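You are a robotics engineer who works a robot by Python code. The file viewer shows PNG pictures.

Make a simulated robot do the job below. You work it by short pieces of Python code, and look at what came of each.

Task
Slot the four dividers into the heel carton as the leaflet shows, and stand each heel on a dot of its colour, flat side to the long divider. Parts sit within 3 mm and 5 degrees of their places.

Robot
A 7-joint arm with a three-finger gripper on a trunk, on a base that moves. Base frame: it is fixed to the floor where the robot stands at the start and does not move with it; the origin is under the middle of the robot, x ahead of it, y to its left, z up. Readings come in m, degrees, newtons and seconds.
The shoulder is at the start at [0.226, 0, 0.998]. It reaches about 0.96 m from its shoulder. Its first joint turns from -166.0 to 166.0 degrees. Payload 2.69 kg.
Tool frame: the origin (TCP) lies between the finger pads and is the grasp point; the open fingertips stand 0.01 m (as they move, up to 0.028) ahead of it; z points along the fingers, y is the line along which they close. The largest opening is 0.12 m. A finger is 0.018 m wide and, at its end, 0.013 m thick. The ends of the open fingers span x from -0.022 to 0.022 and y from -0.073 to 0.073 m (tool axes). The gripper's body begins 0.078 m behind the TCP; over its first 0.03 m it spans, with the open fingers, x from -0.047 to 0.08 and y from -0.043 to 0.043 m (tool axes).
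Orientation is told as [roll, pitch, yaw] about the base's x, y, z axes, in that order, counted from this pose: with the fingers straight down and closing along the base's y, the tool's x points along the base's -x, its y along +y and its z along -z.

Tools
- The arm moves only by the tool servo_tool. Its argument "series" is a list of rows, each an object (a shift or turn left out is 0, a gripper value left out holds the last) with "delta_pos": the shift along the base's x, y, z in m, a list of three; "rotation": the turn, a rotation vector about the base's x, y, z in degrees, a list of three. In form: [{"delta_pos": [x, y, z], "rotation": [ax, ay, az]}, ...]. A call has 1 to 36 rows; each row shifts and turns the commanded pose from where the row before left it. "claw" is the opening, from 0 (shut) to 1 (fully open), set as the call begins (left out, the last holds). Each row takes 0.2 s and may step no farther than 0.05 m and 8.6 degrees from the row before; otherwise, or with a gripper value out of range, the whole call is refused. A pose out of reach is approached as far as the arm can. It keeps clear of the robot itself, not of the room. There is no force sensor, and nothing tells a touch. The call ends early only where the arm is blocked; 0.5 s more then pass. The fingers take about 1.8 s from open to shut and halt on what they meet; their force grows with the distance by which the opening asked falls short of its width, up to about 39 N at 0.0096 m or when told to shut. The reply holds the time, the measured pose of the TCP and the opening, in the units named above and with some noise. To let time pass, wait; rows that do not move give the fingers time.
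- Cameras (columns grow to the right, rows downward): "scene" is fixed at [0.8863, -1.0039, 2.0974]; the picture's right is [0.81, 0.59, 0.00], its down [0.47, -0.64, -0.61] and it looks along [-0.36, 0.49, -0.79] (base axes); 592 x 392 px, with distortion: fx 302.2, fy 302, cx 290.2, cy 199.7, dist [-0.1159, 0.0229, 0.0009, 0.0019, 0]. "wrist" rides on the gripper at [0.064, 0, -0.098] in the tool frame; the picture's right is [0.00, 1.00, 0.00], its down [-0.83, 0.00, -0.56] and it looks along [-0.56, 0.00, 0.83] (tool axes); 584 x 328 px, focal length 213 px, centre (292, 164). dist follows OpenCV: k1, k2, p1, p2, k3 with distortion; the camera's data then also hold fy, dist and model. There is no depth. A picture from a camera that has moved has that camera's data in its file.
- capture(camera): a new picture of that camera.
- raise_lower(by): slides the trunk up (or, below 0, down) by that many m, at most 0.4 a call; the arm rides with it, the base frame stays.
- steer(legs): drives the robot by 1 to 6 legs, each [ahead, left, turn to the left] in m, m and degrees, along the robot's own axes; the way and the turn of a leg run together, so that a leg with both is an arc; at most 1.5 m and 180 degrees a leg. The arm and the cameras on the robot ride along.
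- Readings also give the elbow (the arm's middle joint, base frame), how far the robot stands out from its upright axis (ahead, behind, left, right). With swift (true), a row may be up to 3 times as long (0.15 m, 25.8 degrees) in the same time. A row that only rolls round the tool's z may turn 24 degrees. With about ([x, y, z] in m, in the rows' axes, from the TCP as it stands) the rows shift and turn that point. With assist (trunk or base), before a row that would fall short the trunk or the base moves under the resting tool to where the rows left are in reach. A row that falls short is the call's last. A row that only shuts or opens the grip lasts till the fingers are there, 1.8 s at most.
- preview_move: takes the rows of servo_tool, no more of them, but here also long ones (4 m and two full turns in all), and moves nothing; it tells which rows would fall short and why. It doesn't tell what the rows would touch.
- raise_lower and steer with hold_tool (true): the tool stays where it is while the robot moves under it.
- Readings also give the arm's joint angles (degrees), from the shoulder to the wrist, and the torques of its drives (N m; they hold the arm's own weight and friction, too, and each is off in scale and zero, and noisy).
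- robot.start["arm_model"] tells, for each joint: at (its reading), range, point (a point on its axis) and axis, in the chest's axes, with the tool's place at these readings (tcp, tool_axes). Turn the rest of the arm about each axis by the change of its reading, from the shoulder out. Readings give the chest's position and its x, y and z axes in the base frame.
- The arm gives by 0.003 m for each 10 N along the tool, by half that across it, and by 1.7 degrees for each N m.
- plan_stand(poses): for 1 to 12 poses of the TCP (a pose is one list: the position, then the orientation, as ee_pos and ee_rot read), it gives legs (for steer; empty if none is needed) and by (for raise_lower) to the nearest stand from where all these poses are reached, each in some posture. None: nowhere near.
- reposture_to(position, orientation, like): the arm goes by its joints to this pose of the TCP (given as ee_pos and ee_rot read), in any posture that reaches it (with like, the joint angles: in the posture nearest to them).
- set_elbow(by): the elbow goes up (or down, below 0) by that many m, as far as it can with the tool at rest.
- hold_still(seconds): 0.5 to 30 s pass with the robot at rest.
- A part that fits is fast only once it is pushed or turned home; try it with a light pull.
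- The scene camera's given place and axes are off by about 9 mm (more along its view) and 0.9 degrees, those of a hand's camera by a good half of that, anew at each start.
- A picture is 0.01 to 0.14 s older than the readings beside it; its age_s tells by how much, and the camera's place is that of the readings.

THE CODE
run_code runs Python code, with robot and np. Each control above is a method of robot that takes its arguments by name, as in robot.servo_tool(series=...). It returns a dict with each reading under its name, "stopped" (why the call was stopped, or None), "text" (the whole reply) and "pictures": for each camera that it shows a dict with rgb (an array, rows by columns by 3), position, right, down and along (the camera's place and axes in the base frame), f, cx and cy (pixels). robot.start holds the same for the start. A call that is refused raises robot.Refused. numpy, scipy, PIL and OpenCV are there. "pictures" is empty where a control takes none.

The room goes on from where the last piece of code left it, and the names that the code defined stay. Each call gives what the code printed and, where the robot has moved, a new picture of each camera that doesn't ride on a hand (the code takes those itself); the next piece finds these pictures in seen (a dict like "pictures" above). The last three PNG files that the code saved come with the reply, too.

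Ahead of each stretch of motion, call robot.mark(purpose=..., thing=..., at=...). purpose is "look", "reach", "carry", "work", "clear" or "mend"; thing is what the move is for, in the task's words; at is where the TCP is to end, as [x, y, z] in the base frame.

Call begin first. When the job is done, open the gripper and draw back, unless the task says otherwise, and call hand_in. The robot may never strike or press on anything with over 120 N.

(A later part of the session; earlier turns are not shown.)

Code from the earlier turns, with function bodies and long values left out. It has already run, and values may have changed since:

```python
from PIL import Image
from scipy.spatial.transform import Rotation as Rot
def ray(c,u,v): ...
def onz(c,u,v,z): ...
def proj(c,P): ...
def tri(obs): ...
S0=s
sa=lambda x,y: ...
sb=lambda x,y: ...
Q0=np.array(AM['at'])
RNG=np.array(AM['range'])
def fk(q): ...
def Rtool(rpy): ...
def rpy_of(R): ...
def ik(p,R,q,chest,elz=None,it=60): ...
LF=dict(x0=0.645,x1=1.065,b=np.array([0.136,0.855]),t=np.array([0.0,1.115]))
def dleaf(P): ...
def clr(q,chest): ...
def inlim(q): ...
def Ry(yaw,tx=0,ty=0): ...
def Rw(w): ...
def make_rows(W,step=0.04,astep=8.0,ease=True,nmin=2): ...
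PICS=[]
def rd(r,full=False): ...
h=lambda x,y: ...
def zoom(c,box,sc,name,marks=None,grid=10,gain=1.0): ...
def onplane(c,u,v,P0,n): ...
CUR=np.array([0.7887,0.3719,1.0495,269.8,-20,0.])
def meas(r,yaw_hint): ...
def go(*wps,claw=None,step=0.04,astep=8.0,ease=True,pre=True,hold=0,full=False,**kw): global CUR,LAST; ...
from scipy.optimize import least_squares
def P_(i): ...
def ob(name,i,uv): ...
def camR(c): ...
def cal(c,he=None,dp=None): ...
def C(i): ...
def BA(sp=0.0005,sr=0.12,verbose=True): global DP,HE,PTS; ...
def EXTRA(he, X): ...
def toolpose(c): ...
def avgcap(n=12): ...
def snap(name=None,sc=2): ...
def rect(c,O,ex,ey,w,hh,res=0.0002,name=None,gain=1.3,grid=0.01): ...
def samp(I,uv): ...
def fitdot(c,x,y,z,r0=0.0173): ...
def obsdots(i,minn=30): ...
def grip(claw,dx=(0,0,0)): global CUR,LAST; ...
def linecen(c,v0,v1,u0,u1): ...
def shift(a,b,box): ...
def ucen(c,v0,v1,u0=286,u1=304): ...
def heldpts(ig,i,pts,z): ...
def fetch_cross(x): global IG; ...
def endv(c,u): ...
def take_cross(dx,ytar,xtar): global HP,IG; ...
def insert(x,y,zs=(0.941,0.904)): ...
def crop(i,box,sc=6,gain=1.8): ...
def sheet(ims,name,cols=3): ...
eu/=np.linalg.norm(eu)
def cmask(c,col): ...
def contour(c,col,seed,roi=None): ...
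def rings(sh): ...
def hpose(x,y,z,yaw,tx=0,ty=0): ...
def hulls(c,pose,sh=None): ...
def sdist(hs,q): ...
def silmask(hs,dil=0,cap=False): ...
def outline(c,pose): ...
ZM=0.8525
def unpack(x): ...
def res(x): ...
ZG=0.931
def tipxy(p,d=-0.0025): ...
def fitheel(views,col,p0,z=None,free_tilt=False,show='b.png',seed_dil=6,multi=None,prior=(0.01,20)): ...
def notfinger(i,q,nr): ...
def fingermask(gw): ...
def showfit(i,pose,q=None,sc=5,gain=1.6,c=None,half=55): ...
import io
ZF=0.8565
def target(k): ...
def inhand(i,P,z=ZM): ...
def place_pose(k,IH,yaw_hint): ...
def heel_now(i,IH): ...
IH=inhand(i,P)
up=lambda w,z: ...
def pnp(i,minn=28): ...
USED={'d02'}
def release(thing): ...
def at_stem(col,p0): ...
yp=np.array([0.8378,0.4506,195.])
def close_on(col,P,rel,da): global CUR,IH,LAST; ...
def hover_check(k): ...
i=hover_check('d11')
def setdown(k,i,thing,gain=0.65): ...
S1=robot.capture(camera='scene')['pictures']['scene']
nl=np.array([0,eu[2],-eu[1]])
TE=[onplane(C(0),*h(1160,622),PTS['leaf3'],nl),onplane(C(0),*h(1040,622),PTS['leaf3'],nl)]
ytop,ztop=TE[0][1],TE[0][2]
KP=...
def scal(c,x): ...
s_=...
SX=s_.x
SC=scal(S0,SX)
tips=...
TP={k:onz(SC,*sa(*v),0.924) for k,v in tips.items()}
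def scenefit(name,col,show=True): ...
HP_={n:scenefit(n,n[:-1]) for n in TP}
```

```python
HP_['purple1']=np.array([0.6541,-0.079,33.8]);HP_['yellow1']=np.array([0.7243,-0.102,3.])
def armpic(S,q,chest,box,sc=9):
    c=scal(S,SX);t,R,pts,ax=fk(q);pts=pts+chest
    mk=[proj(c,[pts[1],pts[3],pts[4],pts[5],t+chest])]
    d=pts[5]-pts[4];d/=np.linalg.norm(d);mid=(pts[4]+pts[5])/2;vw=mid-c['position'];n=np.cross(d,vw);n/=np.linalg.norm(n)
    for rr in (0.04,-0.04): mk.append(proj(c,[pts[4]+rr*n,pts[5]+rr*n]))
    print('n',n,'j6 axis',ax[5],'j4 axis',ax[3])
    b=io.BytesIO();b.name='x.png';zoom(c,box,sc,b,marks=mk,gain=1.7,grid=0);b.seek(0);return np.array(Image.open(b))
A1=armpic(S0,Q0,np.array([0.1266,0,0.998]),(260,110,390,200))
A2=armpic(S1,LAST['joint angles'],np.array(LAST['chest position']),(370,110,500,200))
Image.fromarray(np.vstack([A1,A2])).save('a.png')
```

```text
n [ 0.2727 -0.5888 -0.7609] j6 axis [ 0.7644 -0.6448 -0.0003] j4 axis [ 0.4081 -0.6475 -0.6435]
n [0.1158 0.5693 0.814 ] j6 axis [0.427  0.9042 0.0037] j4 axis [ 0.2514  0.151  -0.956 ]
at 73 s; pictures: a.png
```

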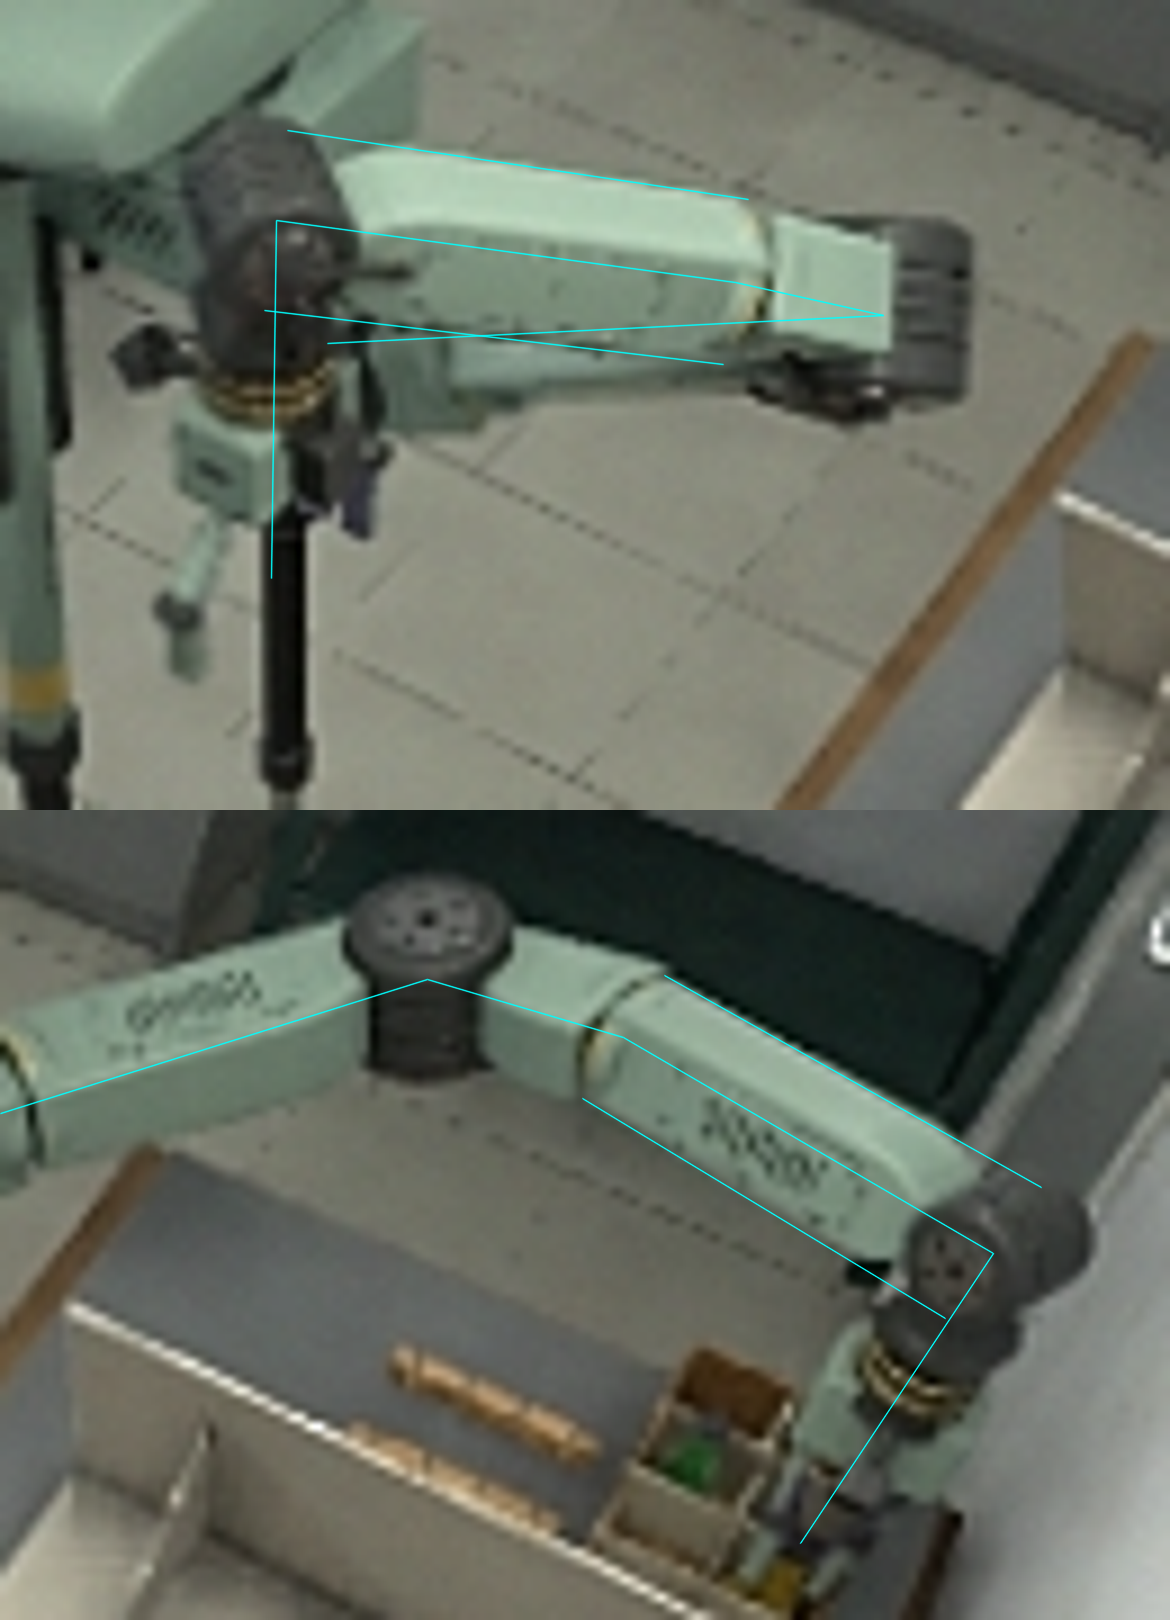

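```python
LF.update(x0=0.666,x1=1.087,b=np.array([0.172,0.859]),t=np.array([0.0207,1.116]))
def simrows(q,X,chest,sub=3,lim=1.0):
    q=np.array(q,float);out=[q.copy()]
    t0,Rq,_,_=fk(q);off=X[0][:3]-(t0+chest)
    for a,b in zip(X[:-1],X[1:]):
        for s_ in np.arange(1,sub+1)/sub:
            w=a+(b-a)*s_
            for it in range(3):
                t,Rc,pts,axs=fk(q);J=np.vstack([np.cross(axs,t-pts).T,axs.T])
                e=np.r_[w[:3]-off-chest-t,Rot.from_matrix(Rw(w)@Rc.T).as_rotvec()];free=np.ones(7,bool);dq=np.zeros(7)
                for _ in range(3):
                    dq[free]=np.degrees(np.linalg.pinv(J[:,free],1e-3)@(e-J[:,~free]@np.radians(dq[~free])))
                    v=free&((q+dq>RNG[:,1]-lim)|(q+dq<RNG[:,0]+lim))
                    if not v.any():break
                    dq[v]=np.clip(q+dq,RNG[:,0]+lim,RNG[:,1]-lim)[v]-q[v];free&=~v
                q=q+dq
        out.append(q.copy())
    return np.array(out)
ch=np.array([0.3755,0.1722,0.9974])
def test(qa,W,qb):
    rows,X=make_rows(W);print(simrows(qa,X,ch)[-1].round(1),qb)
test([-49.1,109.9,82.3,68.8,73.9,103.6,67.4],[[1.0553,0.2983,0.9848,89.4,0,0],[1.055,0.2964,0.9345,89.4,0,0]],[-50.8,106.1,84.3,74.1,76.1,99.4,65.3])
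test([-92.9,104.0,75.1,106.3,72.3,99.7,56.8],[[0.84,0.4509,0.93,106.5,0,0],[0.84,0.451,0.965,106,0,0],[0.872,0.428,1.02,103,0,0],[0.99,0.343,1.032,92,0,0],[1.045,0.304,1.024,89.4,0,0],[1.0553,0.2983,0.9848,89.4,0,0]],[-49.1,109.9,82.3,68.8,73.9,103.6,67.4])
test([-96.7,107.1,61.2,103.2,45.0,105.8,-112.4],[[0.7887,0.3719,1.0495,269.8,-20,0],[0.912,0.35,0.99,270,0,0]],[-76.8,115.1,77.1,98.3,63.1,98.3,-116.4])
test(Q0,[[0.35,-0.232,1.075,0,0,0],[0.44,-0.15,1.05,150,0,0],[0.485,0.0,1.04,215,-5,0],[0.54,0.2,1.05,270,-20,0]],[-96.8,107.0,61.2,103.1,44.9,105.8,-112.4])
ch2=ch+[0,0,0.038]
def clr2(q,chest):
    t,Rc,pts,axs=fk(q);pts=pts+chest;l=np.linspace(0,1,25)[:,None]
    return np.array([dleaf(a+(b-a)*l).min() for a,b in [(pts[1],pts[3]),(pts[3],pts[4]),(pts[4],pts[5]),(pts[5],pts[6])]])
PSI={'purple1':124,'yellow1':93,'pink1':157,'pink2':17,'purple2':70,'green1':64}
for n,p in HP_.items():
    for ez in (1.17,1.2,1.22):
        q,e=ik(np.r_[tipxy(p),ZG],Ry(PSI[n]),[-40,118,100,90,60,80,0],ch2,ez);print(n,ez,q.round(0),round(inlim(q),1),clr2(q,ch2).round(3))
```

```text
[-50.6 106.2  84.4  73.6  75.8  99.7  65.5] [-50.8, 106.1, 84.3, 74.1, 76.1, 99.4, 65.3]
[-49.  110.2  82.8  68.7  73.3 103.6  67.6] [-49.1, 109.9, 82.3, 68.8, 73.9, 103.6, 67.4]
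[ -76.9  114.6   76.4   98.2   63.4   98.7 -116.4] [-76.8, 115.1, 77.1, 98.3, 63.1, 98.3, -116.4]
[ -99.8  113.1   65.3  103.2   40.8  101.2 -107.7] [-96.8, 107.0, 61.2, 103.1, 44.9, 105.8, -112.4]
purple1 1.17 [-19. 110.  73. 136.  64.  87. -64.] 11.0 [0.155 0.128 0.057 0.102]
purple1 1.2 [-21. 116.  74. 136.  61.  82. -61.] 8.3 [0.165 0.143 0.066 0.102]
purple1 1.22 [-22. 119.  75. 136.  59.  79. -59.] 4.6 [0.171 0.153 0.071 0.102]
yellow1 1.17 [-19. 111.  78. 126.  66.  87. -21.] 13.2 [0.156 0.126 0.057 0.123]
yellow1 1.2 [-21. 116.  80. 126.  63.  82. -19.] 7.7 [0.164 0.139 0.067 0.123]
yellow1 1.22 [-21. 120.  82. 126.  61.  79. -17.] 3.9 [0.169 0.148 0.074 0.123]
pink1 1.17 [-24. 111.  82. 117.  68.  87. -71.] 12.8 [0.166 0.152 0.055 0.104]
pink1 1.2 [-25. 117.  85. 117.  64.  82. -69.] 7.3 [0.172 0.162 0.064 0.104]
pink1 1.22 [-25. 121.  87. 117.  61.  79. -67.] 3.4 [0.176 0.168 0.07  0.104]
pink2 1.17 [-21. 112.  89. 100.  68.  87.  84.] 12.2 [0.159 0.145 0.056 0.108]
pink2 1.2 [-21. 118.  94. 100.  63.  82.  87.] 6.4 [0.165 0.153 0.065 0.108]
pink2 1.22 [-21. 122.  97. 100.  60.  79.  89.] 2.4 [0.168 0.158 0.071 0.108]
purple2 1.17 [-17. 112.  95.  84.  67.  87.  44.] 11.5 [0.15  0.137 0.056 0.101]
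purple2 1.2 [-16. 118. 102.  84.  60.  82.  47.] 5.6 [0.155 0.143 0.066 0.101]
purple2 1.22 [-14. 123. 108.  84.  55.  78.  49.] 1.4 [0.158 0.147 0.073 0.101]
green1 1.17 [ -6. 114. 109.  61.  60.  87.  66.] 10.3 [0.127 0.107 0.058 0.101]
green1 1.2 [ -3. 120. 122.  61.  48.  81.  70.] 3.8 [0.128 0.114 0.071 0.101]
green1 1.22 [  2. 125. 135.  61.  37.  77.  75.] -0.7 [0.127 0.119 0.081 0.101]
at 73 s; pictures: none, as the robot has not moved
```

```python
print('wall',[onz(C(26),*h(*p),0)[0].round(3) for p in [(529,430),(535,480)]],[onz(C(28),*h(*p),0)[0].round(3) for p in [(372,255),(404,430)]])
def boxpts(xs,ys,zs,n=3): return np.array([[x,y,z] for x in np.linspace(*xs,n) for y in np.linspace(*ys,n) for z in np.linspace(*zs,n)])
HAND=np.vstack([boxpts((-0.022,0.022),(-0.035,0.035),(-0.02,0.025)),boxpts((-0.022,0.022),(-0.055,0.055),(-0.08,-0.025)),boxpts((-0.047,0.05),(-0.048,0.048),(-0.15,-0.078),4),boxpts((0.04,0.092),(-0.03,0.03),(-0.13,-0.078))])
HEEL=np.vstack([boxpts((-0.024,0.024),(-0.027,0.027),(0.07,0.079)),boxpts((-0.014,0.014),(-0.015,0.015),(0.03,0.05))])
def check(Q,chest,held=False,verbose=False):
    res=[]
    for q in Q:
        t,R,pts,ax=fk(q);t=t+chest;Pn=(np.vstack([HAND,HEEL]) if held else HAND)@R.T+t;c_=clr2(q,chest)
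        res.append([dleaf(Pn).min(),c_[0],c_[1],c_[2],1.15-Pn[:,0].max(),inlim(q)])
        if verbose: print(t.round(3),q.round(0),'ez',(pts[3]+chest)[2].round(3),np.round(res[-1],3))
    print('min: hand-leaflet, upper, elbow, forearm axis, wall, joint margin',np.min(res,0).round(3))
def ik_j2(p,R,q,chest,j2):
    q=np.array(q,float);q[1]=j2;p=np.array(p)-chest;fr=[0,2,3,4,5,6]
    for k in range(80):
        t,Rc,pts,axs=fk(q);J=np.vstack([np.cross(axs,t-pts).T,axs.T*0.3])[:,fr]
        e=np.r_[p-t,0.3*Rot.from_matrix(R@Rc.T).as_rotvec()]
        if np.linalg.norm(e)<1e-5:break
        dq=np.degrees(np.linalg.pinv(J,1e-4)@e);q[fr]+=dq*min(1,10/np.abs(dq).max())
    assert np.linalg.norm(e)<1e-3
    return q
def out_path(start,n,psi):
    t=tipxy(HP_[n]);x0_=start[0];xa=np.clip(0.6*t[0]+0.4*x0_,0.80,0.97);ps=lambda f:start[3]+(psi-start[3])*f
    return [up(start,max(start[2]+0.012,0.985)),[x0_+0.25*(xa-x0_),start[1]-0.3*(start[1]-0.1),1.06,ps(.15),-3,-3],[x0_+0.75*(xa-x0_),0.11,1.155,ps(.5),-11,-11],[xa,0.01,1.18,ps(.75),-13,-13],[0.8*t[0]+0.2*xa,-0.075,1.16,ps(.95),-10,-11],[t[0],t[1]-0.012,1.11,psi,-6,-8]]
def plan_out(start,q0,n,psi,chest,verbose=False,j2=121):
    W=out_path(start,n,psi);rows,X=make_rows([start]+[np.r_[w] for w in W],0.045,8.0)
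    Q=simrows(q0,X,chest,lim=6);print('rows',len(rows));check(Q,chest,verbose=verbose)
    t=tipxy(HP_[n]);qh=ik_j2(np.r_[t,0.972],Ry(psi),Q[-1],chest,j2)
    check([Q[-1]+(qh-Q[-1])*s_ for s_ in np.linspace(0,1,9)],chest,verbose=verbose)
    rows,X=make_rows([np.r_[t,0.972,psi,0,0],np.r_[t,ZG,psi,0,0]],0.015);check(simrows(qh,X,chest),chest,verbose=verbose)
    return W,qh
st=CUR.copy();st[2]+=0.039
W,qh=plan_out(st,LAST['joint angles'],'purple2',70,ch2,True)
```

```text
wall [np.float64(1.164), np.float64(1.155)] [np.float64(1.269), np.float64(1.162)]
rows 13
[1.056 0.298 0.972] [-51. 106.  84.  74.  76.  99.  65.] ez 1.139 [ 0.125  0.201  0.353  0.285  0.039 15.6  ]
[1.056 0.296 0.994] [-50. 108.  83.  72.  75. 101.  66.] ez 1.149 [ 0.136  0.201  0.354  0.295  0.039 13.775]
[1.047 0.273 1.029] [-50. 110.  80.  73.  72. 103.  65.] ez 1.165 [ 0.135  0.201  0.357  0.297  0.048 12.324]
[1.036 0.241 1.058] [-50. 112.  77.  76.  70. 103.  62.] ez 1.177 [ 0.126  0.202  0.359  0.292  0.059 12.027]
[1.025 0.21  1.087] [-49. 114.  74.  78.  68. 103.  59.] ez 1.19 [ 0.116  0.203  0.359  0.293  0.07  10.202]
[1.014 0.178 1.115] [-49. 115.  71.  80.  66. 102.  57.] ez 1.2 [0.102 0.203 0.357 0.297 0.083 8.625]
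[1.002 0.143 1.139] [-48. 117.  68.  82.  64. 100.  54.] ez 1.21 [0.084 0.203 0.353 0.3   0.095 7.131]
[0.991 0.105 1.158] [-46. 118.  65.  83.  64.  99.  52.] ez 1.217 [0.06  0.202 0.341 0.296 0.106 6.   ]
[0.98  0.065 1.171] [-42. 118.  63.  84.  65. 100.  48.] ez 1.219 [0.036 0.198 0.322 0.288 0.118 6.   ]
[0.973 0.022 1.18 ] [-36. 118.  62.  83.  67. 100.  45.] ez 1.219 [0.031 0.192 0.298 0.273 0.126 6.   ]
[ 0.974 -0.021  1.177] [-29. 118.  63.  80.  69. 101.  44.] ez 1.218 [0.031 0.183 0.266 0.25  0.124 6.004]
[ 0.98  -0.063  1.166] [-21. 118.  67.  76.  72. 102.  44.] ez 1.217 [0.06  0.17  0.23  0.222 0.117 6.011]
[ 0.983 -0.088  1.132] [-16. 117.  71.  74.  73. 103.  44.] ez 1.207 [0.072 0.158 0.197 0.19  0.113 7.367]
[ 0.983 -0.091  1.11 ] [-16. 115.  73.  75.  73. 103.  44.] ez 1.199 [0.071 0.155 0.184 0.174 0.111 8.625]
min: hand-leaflet, upper, elbow, forearm axis, wall, joint margin [0.031 0.155 0.184 0.174 0.039 6.   ]
[ 0.983 -0.091  1.11 ] [-16. 115.  73.  75.  73. 103.  44.] ez 1.199 [0.071 0.155 0.184 0.174 0.111 8.625]
[ 0.983 -0.095  1.093] [-16. 116.  77.  76.  71. 101.  45.] ez 1.201 [0.066 0.155 0.18  0.166 0.111 7.922]
[ 0.983 -0.097  1.076] [-16. 117.  80.  77.  69.  98.  45.] ez 1.203 [0.059 0.155 0.176 0.158 0.111 7.219]
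[ 0.982 -0.097  1.059] [-16. 117.  83.  77.  68.  96.  46.] ez 1.205 [0.054 0.156 0.172 0.15  0.111 6.516]
[ 0.982 -0.097  1.041] [-16. 118.  87.  78.  66.  94.  46.] ez 1.207 [0.053 0.156 0.168 0.141 0.111 5.813]
[ 0.982 -0.095  1.024] [-16. 119.  90.  79.  64.  92.  47.] ez 1.209 [0.051 0.157 0.165 0.131 0.11  5.109]
[ 0.982 -0.091  1.006] [-16. 120.  93.  80.  62.  90.  47.] ez 1.211 [0.05  0.157 0.162 0.121 0.11  4.406]
[ 0.981 -0.087  0.989] [-16. 120.  97.  81.  60.  88.  48.] ez 1.213 [0.045 0.158 0.16  0.111 0.109 3.703]
[ 0.981 -0.081  0.972] [-16. 121. 100.  82.  58.  86.  48.] ez 1.215 [0.041 0.158 0.158 0.1   0.107 3.   ]
min: hand-leaflet, upper, elbow, forearm axis, wall, joint margin [0.041 0.155 0.158 0.1   0.107 3.   ]
[ 0.981 -0.081  0.972] [-16. 121. 100.  82.  58.  86.  48.] ez 1.215 [0.041 0.158 0.158 0.1   0.107 3.   ]
[ 0.981 -0.081  0.965] [-16. 121. 101.  82.  58.  85.  48.] ez 1.213 [0.041 0.158 0.155 0.094 0.107 3.416]
[ 0.981 -0.081  0.952] [-16. 120. 101.  83.  59.  84.  47.] ez 1.208 [0.043 0.157 0.15  0.083 0.107 4.258]
[ 0.981 -0.081  0.938] [-16. 119. 102.  84.  60.  82.  47.] ez 1.203 [0.05  0.156 0.146 0.071 0.107 5.117]
[ 0.981 -0.081  0.931] [-16. 118. 102.  84.  60.  82.  47.] ez 1.2 [0.053 0.155 0.143 0.066 0.107 5.553]
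min: hand-leaflet, upper, elbow, forearm axis, wall, joint margin [0.041 0.155 0.143 0.066 0.107 3.   ]
at 73 s; pictures: none, as the robot has not moved
```

```python
release('yellow heel')
r=robot.raise_lower(by=0.038);LAST=r;rd(r,True)
CUR[2]+=r['chest position'][2]-0.9974;ch2=np.array([0.3755,0.1722,r['chest position'][2]]);print(CUR,meas(r,90))
W,qh=plan_out(CUR.copy(),r['joint angles'],'purple2',70,ch2)
t=tipxy(HP_['purple2'])
robot.mark(purpose='reach',thing='purple heel',at=[t[0],t[1],ZG])
r=go(*W,step=0.045,full=True)
c=snap('a.png')
```

```text
{'stopped': None, 't': 74.2, 'ee_pos': [1.0548, 0.2965, 0.9343], 'ee_rot': [-0.4, 0.0, 89.5], 'gripper_width': 0.0387, 'joint angles': [-50.9, 106.1, 84.3, 74.2, 76.1, 99.3, 65.2], 'elbow': [0.72, 0.4182, 1.0979]}
{'stopped': None, 't': 75.3, 'ee_pos': [1.0552, 0.296, 0.9701], 'ee_rot': [-0.4, 0.0, 89.5], 'gripper_width': 0.0387, 'joint angles': [-51.0, 106.8, 85.3, 74.3, 75.1, 98.5, 65.3], 'elbow': [0.719, 0.4184, 1.1375], 'joint torques': [0.46, 19.46, -8.99, -2.63, -0.15, 0.08, 0.13], 'robot x, y, heading': [0.2475, 0.171, -0.3], 'chest position': [0.3741, 0.1721, 1.0348], 'trunk travel left (down, up)': [-0.613, 0.0], 'stands out': [0.854, 0.306, 0.314, 0.306]}
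[ 1.054   0.2962  0.9712 89.1732  0.009  -0.2254] [ 1.0552  0.296   0.9701 89.5    -0.0035 -0.4   ]
rows 13
min: hand-leaflet, upper, elbow, forearm axis, wall, joint margin [0.03  0.155 0.184 0.173 0.039 6.   ]
min: hand-leaflet, upper, elbow, forearm axis, wall, joint margin [0.041 0.155 0.158 0.1   0.107 3.   ]
min: hand-leaflet, upper, elbow, forearm axis, wall, joint margin [0.041 0.155 0.143 0.066 0.107 3.   ]
{'stopped': None, 't': 78.3, 'ee_pos': [0.9834, -0.093, 1.11], 'ee_rot': [-9.7, 3.1, 69.9], 'gripper_width': 0.0387, 'joint angles': [-16.1, 117.3, 75.8, 75.0, 70.9, 100.4, 44.6], 'elbow': [0.7884, 0.2277, 1.2098], 'joint torques': [1.5, 17.57, -7.79, -3.17, 0.04, -0.21, 0.13], 'robot x, y, heading': [0.2475, 0.171, -0.3], 'chest position': [0.3752, 0.1718, 1.0371], 'trunk travel left (down, up)': [-0.613, 0.0], 'stands out': [0.772, 0.306, 0.306, 0.338]}
rows 13 err mm/deg [ 2.  -0.2  0.   0.2 -0.2 -0.1]
pic 32 tcp [ 0.9831 -0.0929  1.1105] [-9.68  3.11 70.04]
at 78 s; pictures: scene, a.png
```

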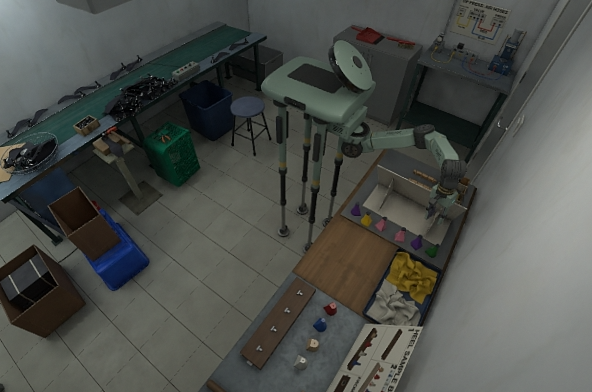

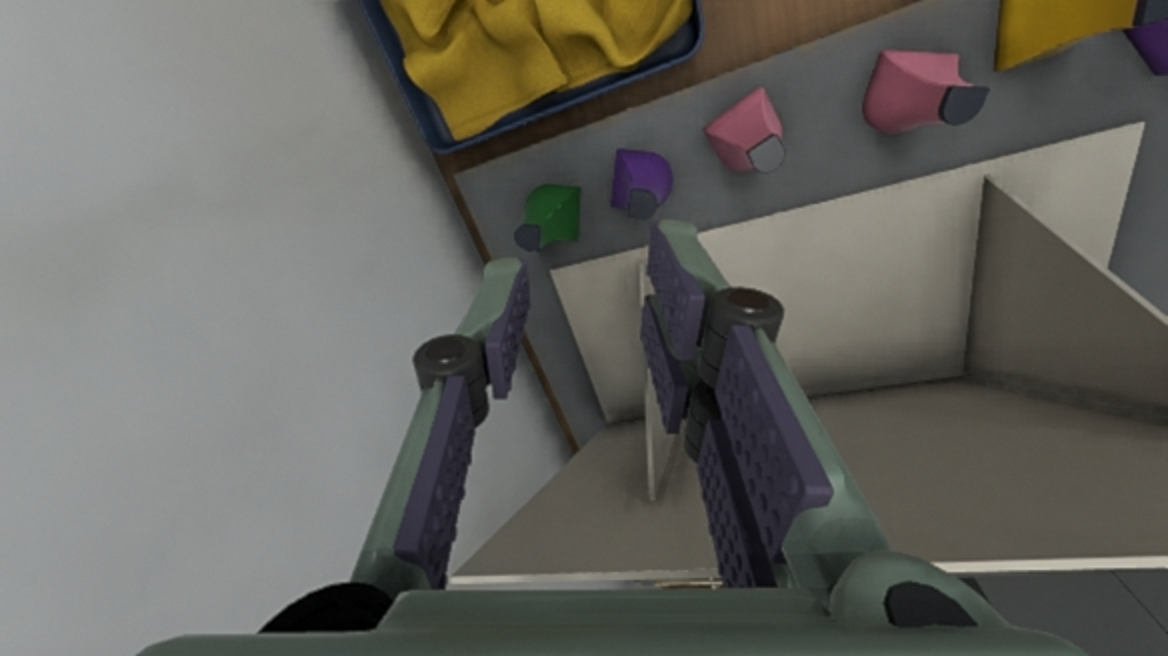

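```python
c=C(32)
print('edge',onplane(c,*h(449,580),PTS['leaf3'],nl),onplane(c,*h(1160,565),PTS['leaf3'],nl))
print('foot',onz(c,*h(1144,122),0.856),onz(c,*h(551,270),0.856),'gusset',onz(c,*h(986,177),0.858))
ims=[]
for n in ['purple2','green1','pink2','pink1']:
    P=fitheel([32],n[:-1],HP_[n],show='b.png',multi=[-10,0,10]);ims.append(np.array(Image.open('b.png')));HP_[n]=P
sheet(ims,'b.png',2)
```

```text
edge [1.0938 0.0232 1.1114] [0.8422 0.0203 1.1163]
foot [ 0.6659 -0.0211  0.856 ] [ 1.0829 -0.0293  0.856 ] gusset [ 0.7503 -0.0123  0.858 ]
heel purple [  0.9819  -0.0813 337.0499] pts 98 inl 93
heel green [  1.0623  -0.0798 158.1624] pts 92 inl 90
heel pink [  0.9     -0.0883 288.2564] pts 105 inl 92
heel pink [  0.8004  -0.0839 247.8471] pts 146 inl 143
at 78 s; pictures: b.png
```

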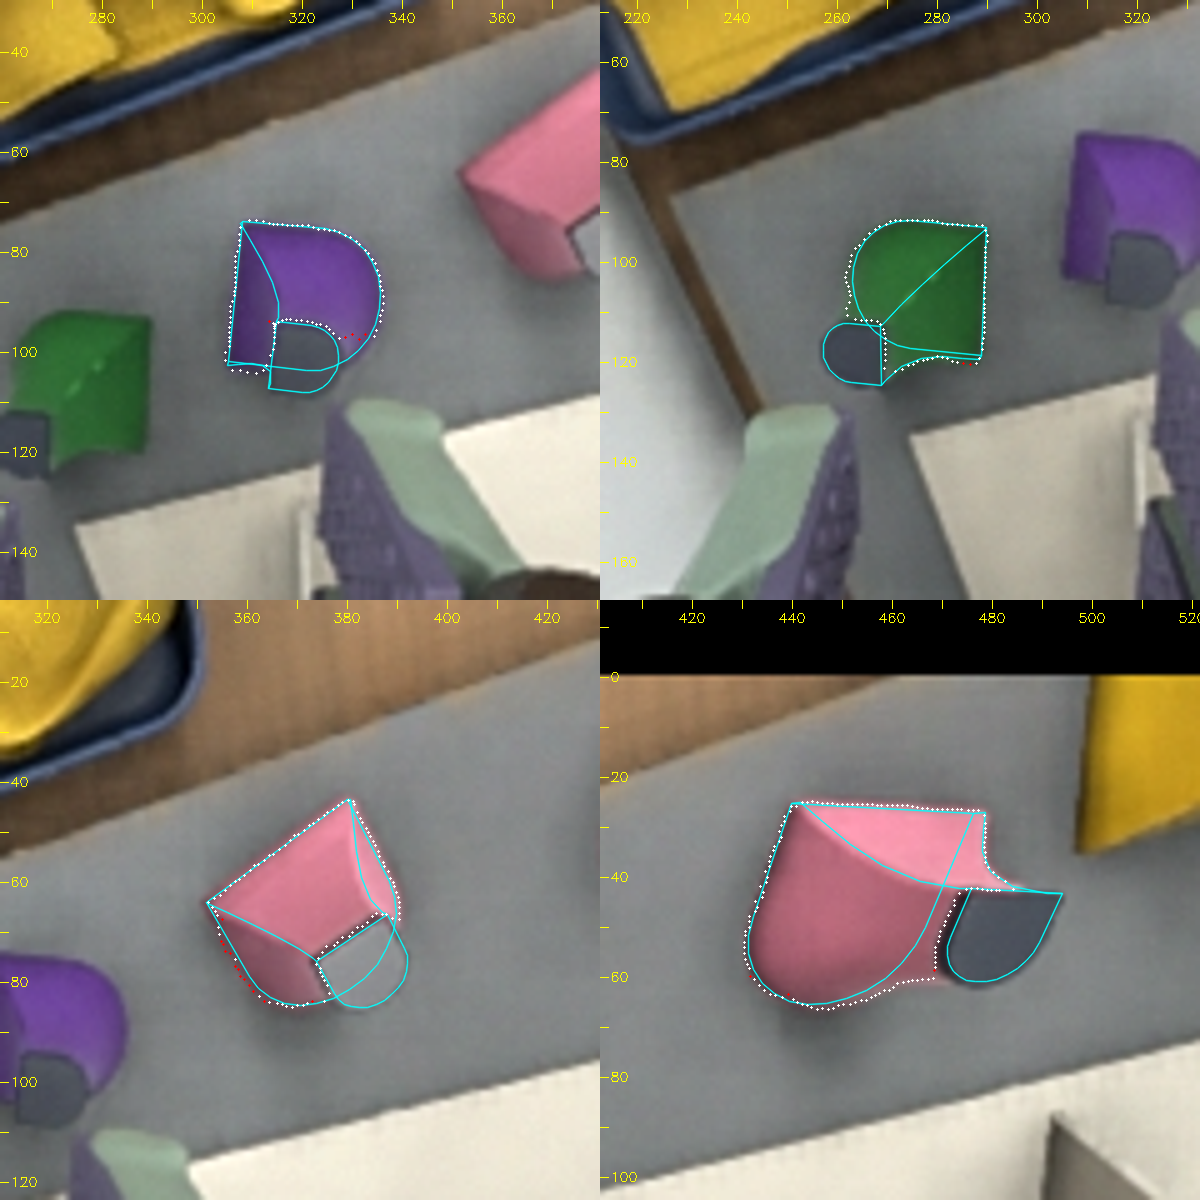

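```python
LF['t']=np.array([0.017,1.116])
def to_hover(n,psi,j2=121.5,z=0.968):
    global LAST,CUR
    t=tipxy(HP_[n]);q0=np.array(LAST['joint angles']);qh=ik_j2(np.r_[t,z],Ry(psi),q0,ch2,j2)
    check([q0+(qh-q0)*s_ for s_ in np.linspace(0,1,9)],ch2)
    r=robot.reposture_to(position=[t[0],t[1],z],orientation=[0,0,(psi+180)%360-180],like=qh.tolist());LAST=r;rd(r,True)
    CUR=np.r_[t,z,psi,0,0];print('wanted',qh.round(1),'err',((meas(r,psi)-CUR)*[1e3,1e3,1e3,1,1,1]).round(1),'clear',clr2(r['joint angles'],ch2).round(3))
    return r
r=to_hover('purple2',67)
c=snap('a.png')
P=fitheel([len(PICS)-1],'purple',HP_['purple2'])
```

```text
min: hand-leaflet, upper, elbow, forearm axis, wall, joint margin [0.035 0.159 0.161 0.097 0.108 2.5  ]
{'stopped': None, 't': 79.4, 'ee_pos': [0.9803, -0.0786, 0.9665], 'ee_rot': [-0.3, 0.1, 67.0], 'gripper_width': 0.0387, 'joint angles': [-17.2, 112.6, 90.6, 82.5, 67.4, 92.1, 47.3], 'elbow': [0.7987, 0.2354, 1.1736], 'joint torques': [0.86, 17.87, -8.96, -3.62, -0.19, -0.01, 0.13], 'robot x, y, heading': [0.2475, 0.171, -0.3], 'chest position': [0.3751, 0.1717, 1.0369], 'trunk travel left (down, up)': [-0.613, 0.0], 'stands out': [0.78, 0.306, 0.306, 0.335]}
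wanted [-15.8 121.5 101.   82.3  57.2  84.8  51.1] err [ 0.7  1.7 -1.5  0.  -0.2 -0.2] clear [0.153 0.149 0.081 0.095]
pic 33 tcp [ 0.9799 -0.0789  0.9676] [-0.17  0.14 67.03]
heel purple [  0.9815  -0.0796 336.9007] pts 156 inl 145
at 79 s; pictures: scene, a.png, b.png
```

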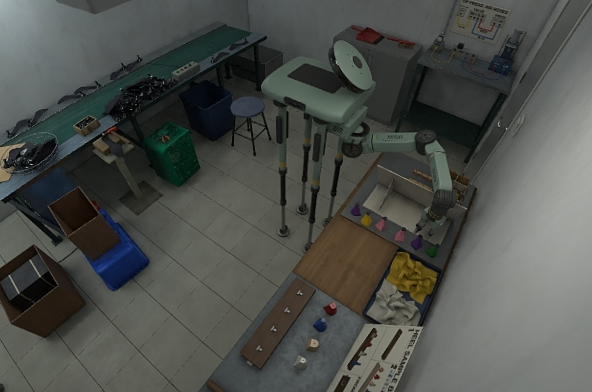

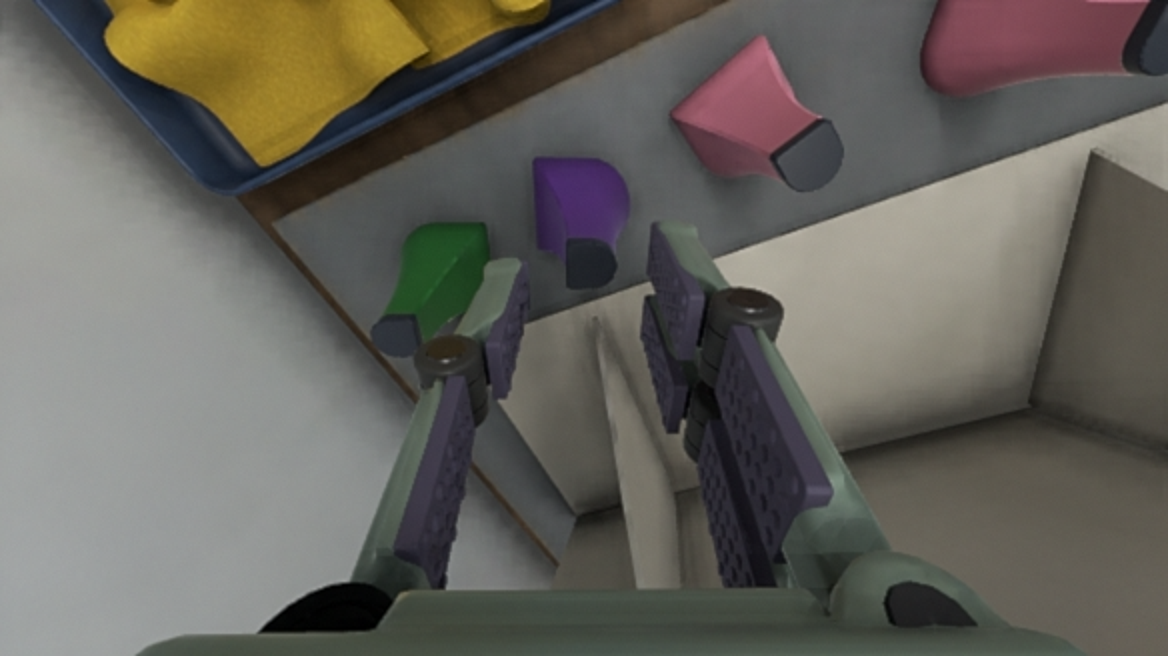

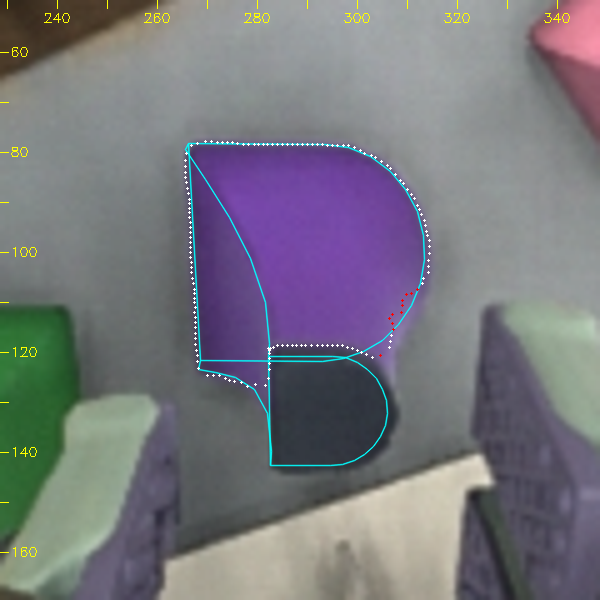

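```python
HP_['purple2']=P
r=robot.set_elbow(by=0.045);LAST=r;rd(r,True);print(r['text'][:300])
t=tipxy(P);rows,X=make_rows([CUR,np.r_[t,ZG,67,0,0]],0.015);check(simrows(r['joint angles'],X,ch2),ch2,verbose=True)
```

```text
{'stopped': None, 't': 80.3, 'ee_pos': [0.9799, -0.0797, 0.9681], 'ee_rot': [-0.2, 0.0, 67.0], 'gripper_width': 0.0387, 'joint angles': [-15.8, 122.0, 101.9, 82.2, 56.5, 84.1, 51.7], 'elbow': [0.781, 0.2235, 1.219], 'joint torques': [0.07, 17.21, -8.3, -5.22, -0.09, 0.1, 0.15], 'robot x, y, heading': [0.2475, 0.171, -0.3], 'chest position': [0.375, 0.1714, 1.0336], 'trunk travel left (down, up)': [-0.613, 0.0], 'stands out': [0.781, 0.306, 0.306, 0.336]}
t: 80.3
ee_pos: [0.9799, -0.0797, 0.9681]
ee_rot: [-0.2, 0.0, 67.0]
gripper_width: 0.0387
joint angles: [-15.8, 122.0, 101.9, 82.2, 56.5, 84.1, 51.7]
joint torques: [0.07, 17.21, -8.3, -5.22, -0.09, 0.1, 0.15]
elbow: [0.781, 0.2235, 1.219]
trunk travel left (down, up): [-0.613, 0.0]
robot x, y, head
[ 0.982 -0.079  0.967] [-16. 122. 102.  82.  56.  84.  52.] ez 1.219 [0.033 0.162 0.162 0.097 0.106 2.   ]
[ 0.981 -0.078  0.961] [-16. 122. 102.  83.  57.  84.  52.] ez 1.217 [0.034 0.161 0.16  0.092 0.106 2.36 ]
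[ 0.981 -0.078  0.948] [-16. 121. 103.  84.  58.  82.  51.] ez 1.213 [0.037 0.16  0.156 0.081 0.106 3.092]
[ 0.981 -0.077  0.936] [-16. 120. 104.  85.  58.  81.  51.] ez 1.208 [0.043 0.16  0.152 0.071 0.106 3.838]
[ 0.981 -0.077  0.93 ] [-16. 120. 104.  85.  59.  81.  50.] ez 1.206 [0.046 0.159 0.15  0.066 0.106 4.217]
min: hand-leaflet, upper, elbow, forearm axis, wall, joint margin [0.033 0.159 0.15  0.066 0.106 2.   ]
at 80 s; pictures: scene
```

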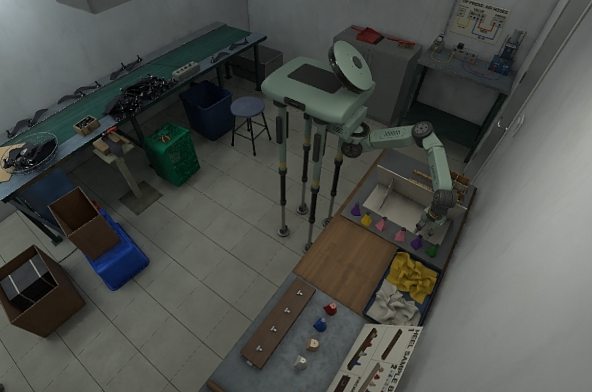

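```python
ZG=0.933
r=go([t[0]-0.0003,t[1]-0.0006,ZG,67],step=0.013,full=True);print('clear',clr2(r['joint angles'],np.array(r['chest position'])).round(3))
P,rel,da=at_stem('purple',HP_['purple2'])
S=robot.capture(camera='scene')['pictures']['scene'];zoom(S,(360,120,480,260),8,'c.png',gain=1.8,grid=0)
```

```text
{'stopped': None, 't': 81.5, 'ee_pos': [0.9792, -0.0786, 0.9338], 'ee_rot': [-0.2, 0.1, 67.1], 'gripper_width': 0.0387, 'joint angles': [-17.3, 115.1, 97.7, 85.1, 64.2, 84.9, 48.0], 'elbow': [0.7995, 0.2372, 1.1831], 'joint torques': [0.59, 17.18, -8.3, -3.61, -0.08, -0.12, 0.12], 'robot x, y, heading': [0.2475, 0.171, -0.3], 'chest position': [0.3745, 0.1724, 1.0359], 'trunk travel left (down, up)': [-0.613, 0.0], 'stands out': [0.78, 0.306, 0.306, 0.334]}
rows 4 err mm/deg [ 0.3  0.6  0.8  0.1 -0.2 -0.1]
clear [0.157 0.148 0.062 0.093]
pic 34 tcp [ 0.9793 -0.0779  0.9337] [-0.21  0.15 67.15]
heel purple [  0.982   -0.0801 337.0292] pts 176 inl 157
tip rel tool [ 0.0009 -0.0008  0.0267] turn off -0.1
at 81 s; pictures: scene, a.png, b.png, c.png
```

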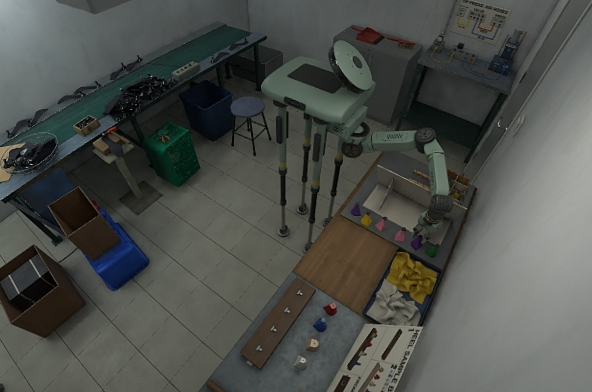

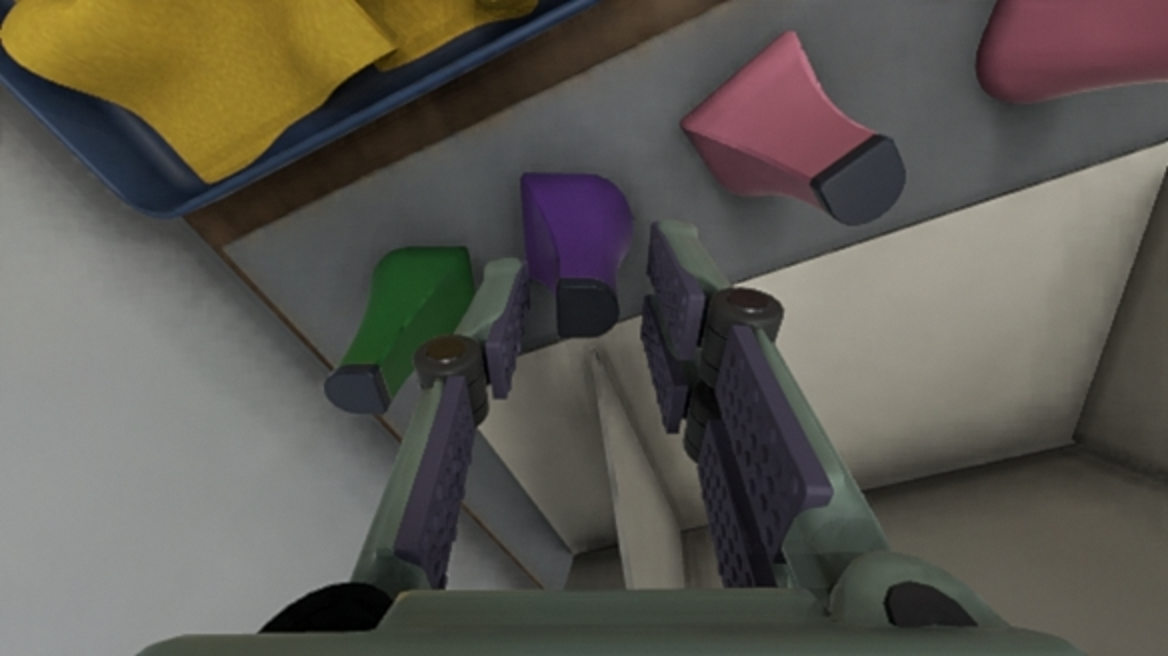

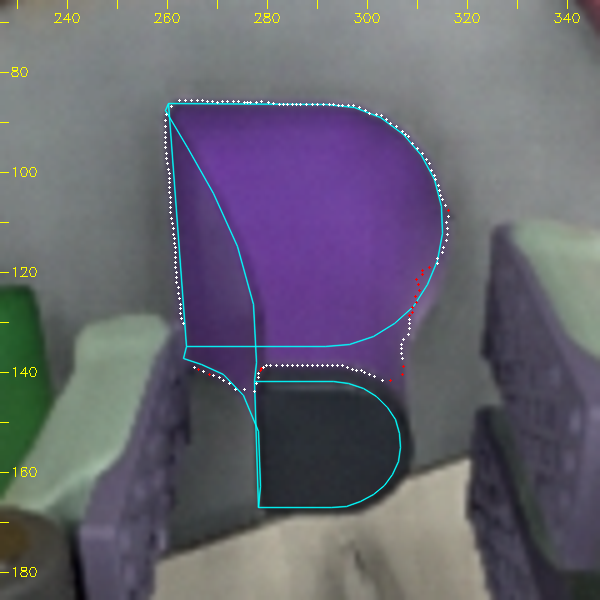

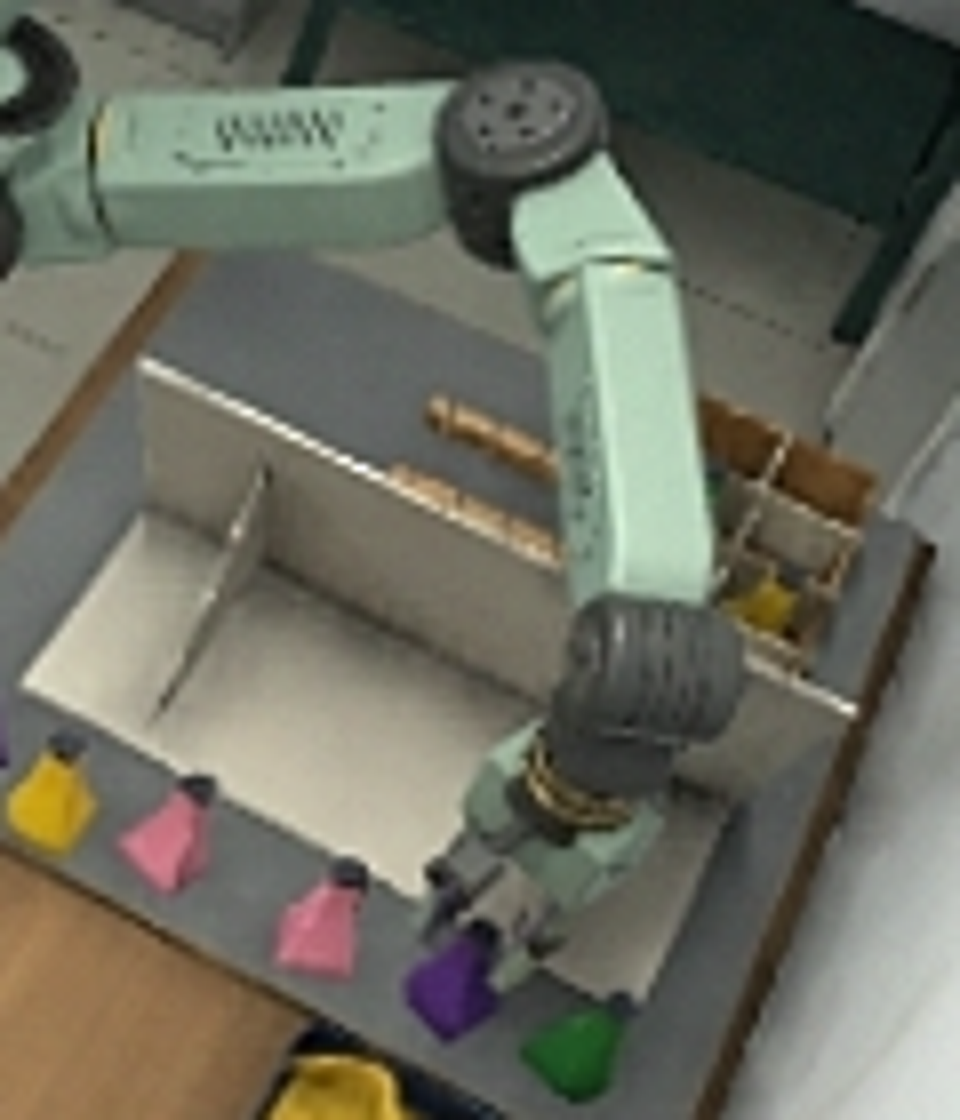

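```python
P=close_on('purple',P,rel,da)
def back_path(start,PP,xa=None):
    x0_=start[0];xa=xa or np.clip(0.5*x0_+0.5*PP[0],0.80,0.95);ps=lambda f:start[3]+(PP[3]-start[3])*f
    return [up(start,start[2]+0.035),[x0_+0.05*(xa-x0_),start[1]-0.015,1.07,ps(.05),-4,-4],[x0_+0.45*(xa-x0_),-0.078,1.18,ps(.25),-13,-13],[x0_+0.85*(xa-x0_),-0.02,1.228,ps(.45),-16,-16],[xa+0.1*(PP[0]-xa),0.07,1.225,ps(.65),-15,-16],
            [xa+0.6*(PP[0]-xa),0.07+0.62*(PP[1]-0.07),1.135,ps(.9),-7,-8],np.r_[PP[0]-0.003,PP[1]-0.008,1.04,PP[3:]],up(PP,PP[2]+0.05)]
def plan_back(k,yaw,xa=None,verbose=False):
    PP=place_pose(k,IH,yaw);W=[np.r_[w] for w in back_path(CUR.copy(),PP,xa)];rows,X=make_rows([CUR]+W,0.045,8.0)
    Q=simrows(LAST['joint angles'],X,ch2,lim=6);print(PP,'rows',len(rows));check(Q,ch2,True,verbose)
    print(robot.preview_move(series=rows)['text']);return PP,W
PP,W=plan_back('d00',90,verbose=True)
```

```text
{'stopped': None, 't': 82.2, 'ee_pos': [0.9783, -0.0792, 0.9322], 'ee_rot': [-0.2, 0.1, 67.1], 'gripper_width': 0.0205, 'joint angles': [-17.2, 114.4, 97.0, 85.0, 65.0, 85.5, 47.6], 'elbow': [0.801, 0.2324, 1.1828]}
pic 35 tcp [ 0.9787 -0.0793  0.9336] [-0.15  0.13 67.14]
heel purple [  0.9814  -0.0801 336.9508] pts 153 inl 110
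in hand [-0.0004 -0.0026  0.0811] -89.8 gw 0.0205
[ 0.9837  0.2341  0.9376 89.8314 -0.1298 -0.1451] rows 18
[ 0.98  -0.079  0.932] [-17. 114.  97.  85.  65.  86.  48.] ez 1.18 [0.046 0.155 0.145 0.059 0.107 9.6  ]
[ 0.98  -0.079  0.954] [-17. 116.  96.  83.  64.  88.  48.] ez 1.188 [0.036 0.156 0.15  0.077 0.107 8.209]
[ 0.98  -0.081  0.996] [-16. 118.  93.  80.  62.  91.  49.] ez 1.202 [0.036 0.159 0.163 0.112 0.108 6.002]
[ 0.98  -0.09   1.038] [-16. 118.  87.  78.  64.  95.  48.] ez 1.205 [0.042 0.158 0.172 0.139 0.111 6.   ]
[ 0.978 -0.093  1.08 ] [-16. 118.  81.  76.  67.  98.  47.] ez 1.209 [0.055 0.16  0.185 0.165 0.115 6.   ]
[ 0.975 -0.089  1.122] [-18. 118.  74.  76.  69. 100.  44.] ez 1.213 [0.067 0.164 0.204 0.192 0.12  6.   ]
[ 0.97  -0.081  1.164] [-20. 118.  67.  77.  72. 101.  42.] ez 1.216 [0.074 0.169 0.226 0.218 0.128 6.   ]
[ 0.963 -0.063  1.201] [-23. 118.  60.  78.  73. 103.  39.] ez 1.219 [0.068 0.175 0.248 0.243 0.136 6.   ]
[ 0.956 -0.029  1.225] [-28. 118.  55.  79.  72. 105.  38.] ez 1.221 [0.046 0.183 0.276 0.271 0.141 6.   ]
[0.955 0.014 1.227] [-33. 117.  53.  82.  71. 106.  38.] ez 1.215 [0.024 0.19  0.3   0.292 0.143 7.416]
[0.954 0.056 1.225] [-38. 115.  51.  83.  71. 107.  39.] ez 1.207 [0.033 0.195 0.324 0.312 0.144 7.74 ]
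[0.956 0.097 1.216] [-43. 113.  50.  85.  71. 109.  40.] ez 1.198 [0.046 0.199 0.343 0.327 0.144 6.085]
[0.962 0.129 1.189] [-46. 112.  53.  86.  70. 109.  42.] ez 1.19 [0.062 0.202 0.354 0.328 0.138 6.005]
[0.968 0.156 1.156] [-49. 111.  57.  87.  69. 109.  44.] ez 1.182 [0.07  0.203 0.359 0.319 0.131 6.006]
[0.973 0.182 1.123] [-51. 110.  61.  87.  70. 109.  46.] ez 1.174 [0.077 0.205 0.361 0.305 0.125 6.007]
[0.977 0.206 1.088] [-52. 110.  66.  87.  70. 109.  48.] ez 1.171 [0.083 0.205 0.361 0.288 0.119 6.009]
[0.981 0.225 1.05 ] [-53. 108.  70.  88.  72. 109.  49.] ez 1.155 [0.082 0.205 0.355 0.269 0.114 6.074]
[0.984 0.234 1.008] [-55. 104.  73.  92.  75. 106.  49.] ez 1.134 [0.068 0.205 0.349 0.252 0.111 8.961]
[0.985 0.236 0.987] [-55. 103.  74.  93.  76. 104.  49.] ez 1.123 [ 0.059  0.205  0.345  0.243  0.11  10.528]
min: hand-leaflet, upper, elbow, forearm axis, wall, joint margin [0.024 0.155 0.145 0.059 0.107 6.   ]
every row is in reach
at 82 s; pictures: scene, c.png
```

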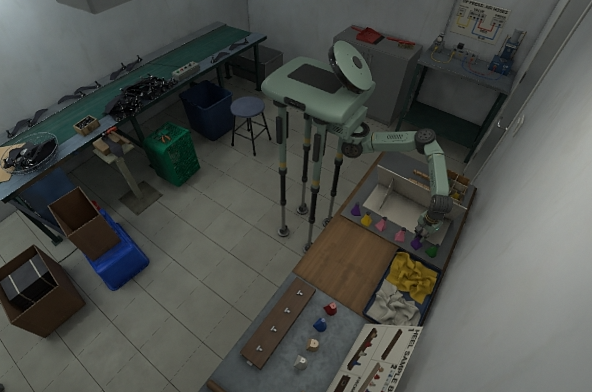

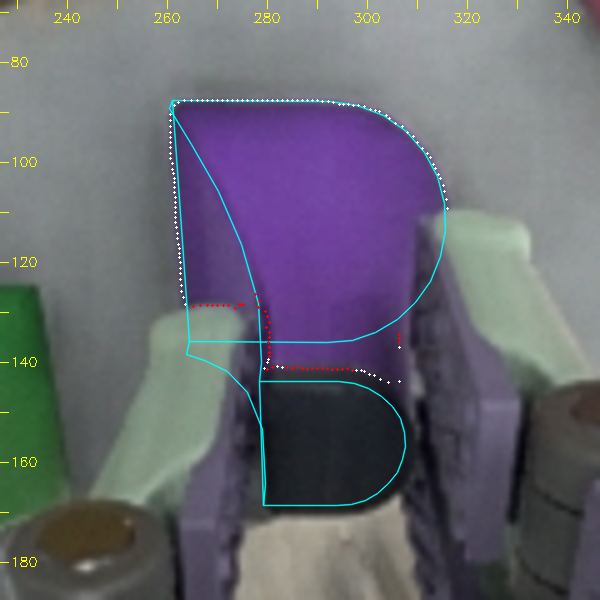

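```python
HEEL[:9*3,2]+=0.002
def back_path(start,PP,xa=None):
    x0_=start[0];xa=xa or np.clip(0.5*x0_+0.5*PP[0],0.80,0.94);ps=lambda f:start[3]+(PP[3]-start[3])*f
    return [up(start,start[2]+0.035),[x0_+0.05*(xa-x0_),start[1]-0.015,1.07,ps(.05),-4,-4],[x0_+0.45*(xa-x0_),-0.08,1.185,ps(.25),-14,-14],[x0_+0.85*(xa-x0_),-0.02,1.238,ps(.45),-18,-18],[xa+0.1*(PP[0]-xa),0.07,1.235,ps(.65),-16,-19],
            [xa+0.6*(PP[0]-xa),0.07+0.62*(PP[1]-0.07),1.14,ps(.9),-7,-9],np.r_[PP[0]-0.003,PP[1]-0.008,1.04,PP[3:]],up(PP,PP[2]+0.05)]
PP,W=plan_back('d00',90);USED.add('d00')
robot.mark(purpose='carry',thing='purple heel',at=PP[:3].tolist())
r=go(*W,step=0.045,full=True)
if r: i=hover_check('d00')
```

```text
[ 0.9837  0.2341  0.9376 89.8314 -0.1298 -0.1451] rows 18
min: hand-leaflet, upper, elbow, forearm axis, wall, joint margin [0.032 0.155 0.145 0.059 0.107 6.   ]
every row is in reach
{'stopped': None, 't': 86.3, 'ee_pos': [0.9838, 0.2325, 0.9857], 'ee_rot': [-0.3, -0.1, 89.8], 'gripper_width': 0.0205, 'joint angles': [-55.7, 104.2, 75.7, 93.5, 74.8, 102.7, 48.8], 'elbow': [0.6978, 0.4399, 1.1323], 'joint torques': [0.43, 17.06, -9.86, -2.58, -0.21, 0.05, 0.11], 'robot x, y, heading': [0.2475, 0.171, -0.3], 'chest position': [0.3743, 0.1717, 1.0354], 'trunk travel left (down, up)': [-0.613, 0.0], 'stands out': [0.786, 0.306, 0.336, 0.306]}
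rows 18 err mm/deg [ 0.1 -1.6 -1.9 -0.   0.2 -0.2]
pic 36 tcp [0.9841 0.2328 0.9867] [-0.29 -0.04 89.96]
pnp 36 1 [-0.5 -0.2 -0.2] [-0.02  0.05 -0.01] rms px 0.07
[0.9865 0.2331 0.9054] -0.2443861748073926 [ 0.9865  0.2343 -0.36  ]
at 86 s; pictures: scene, a.png, b.png
```

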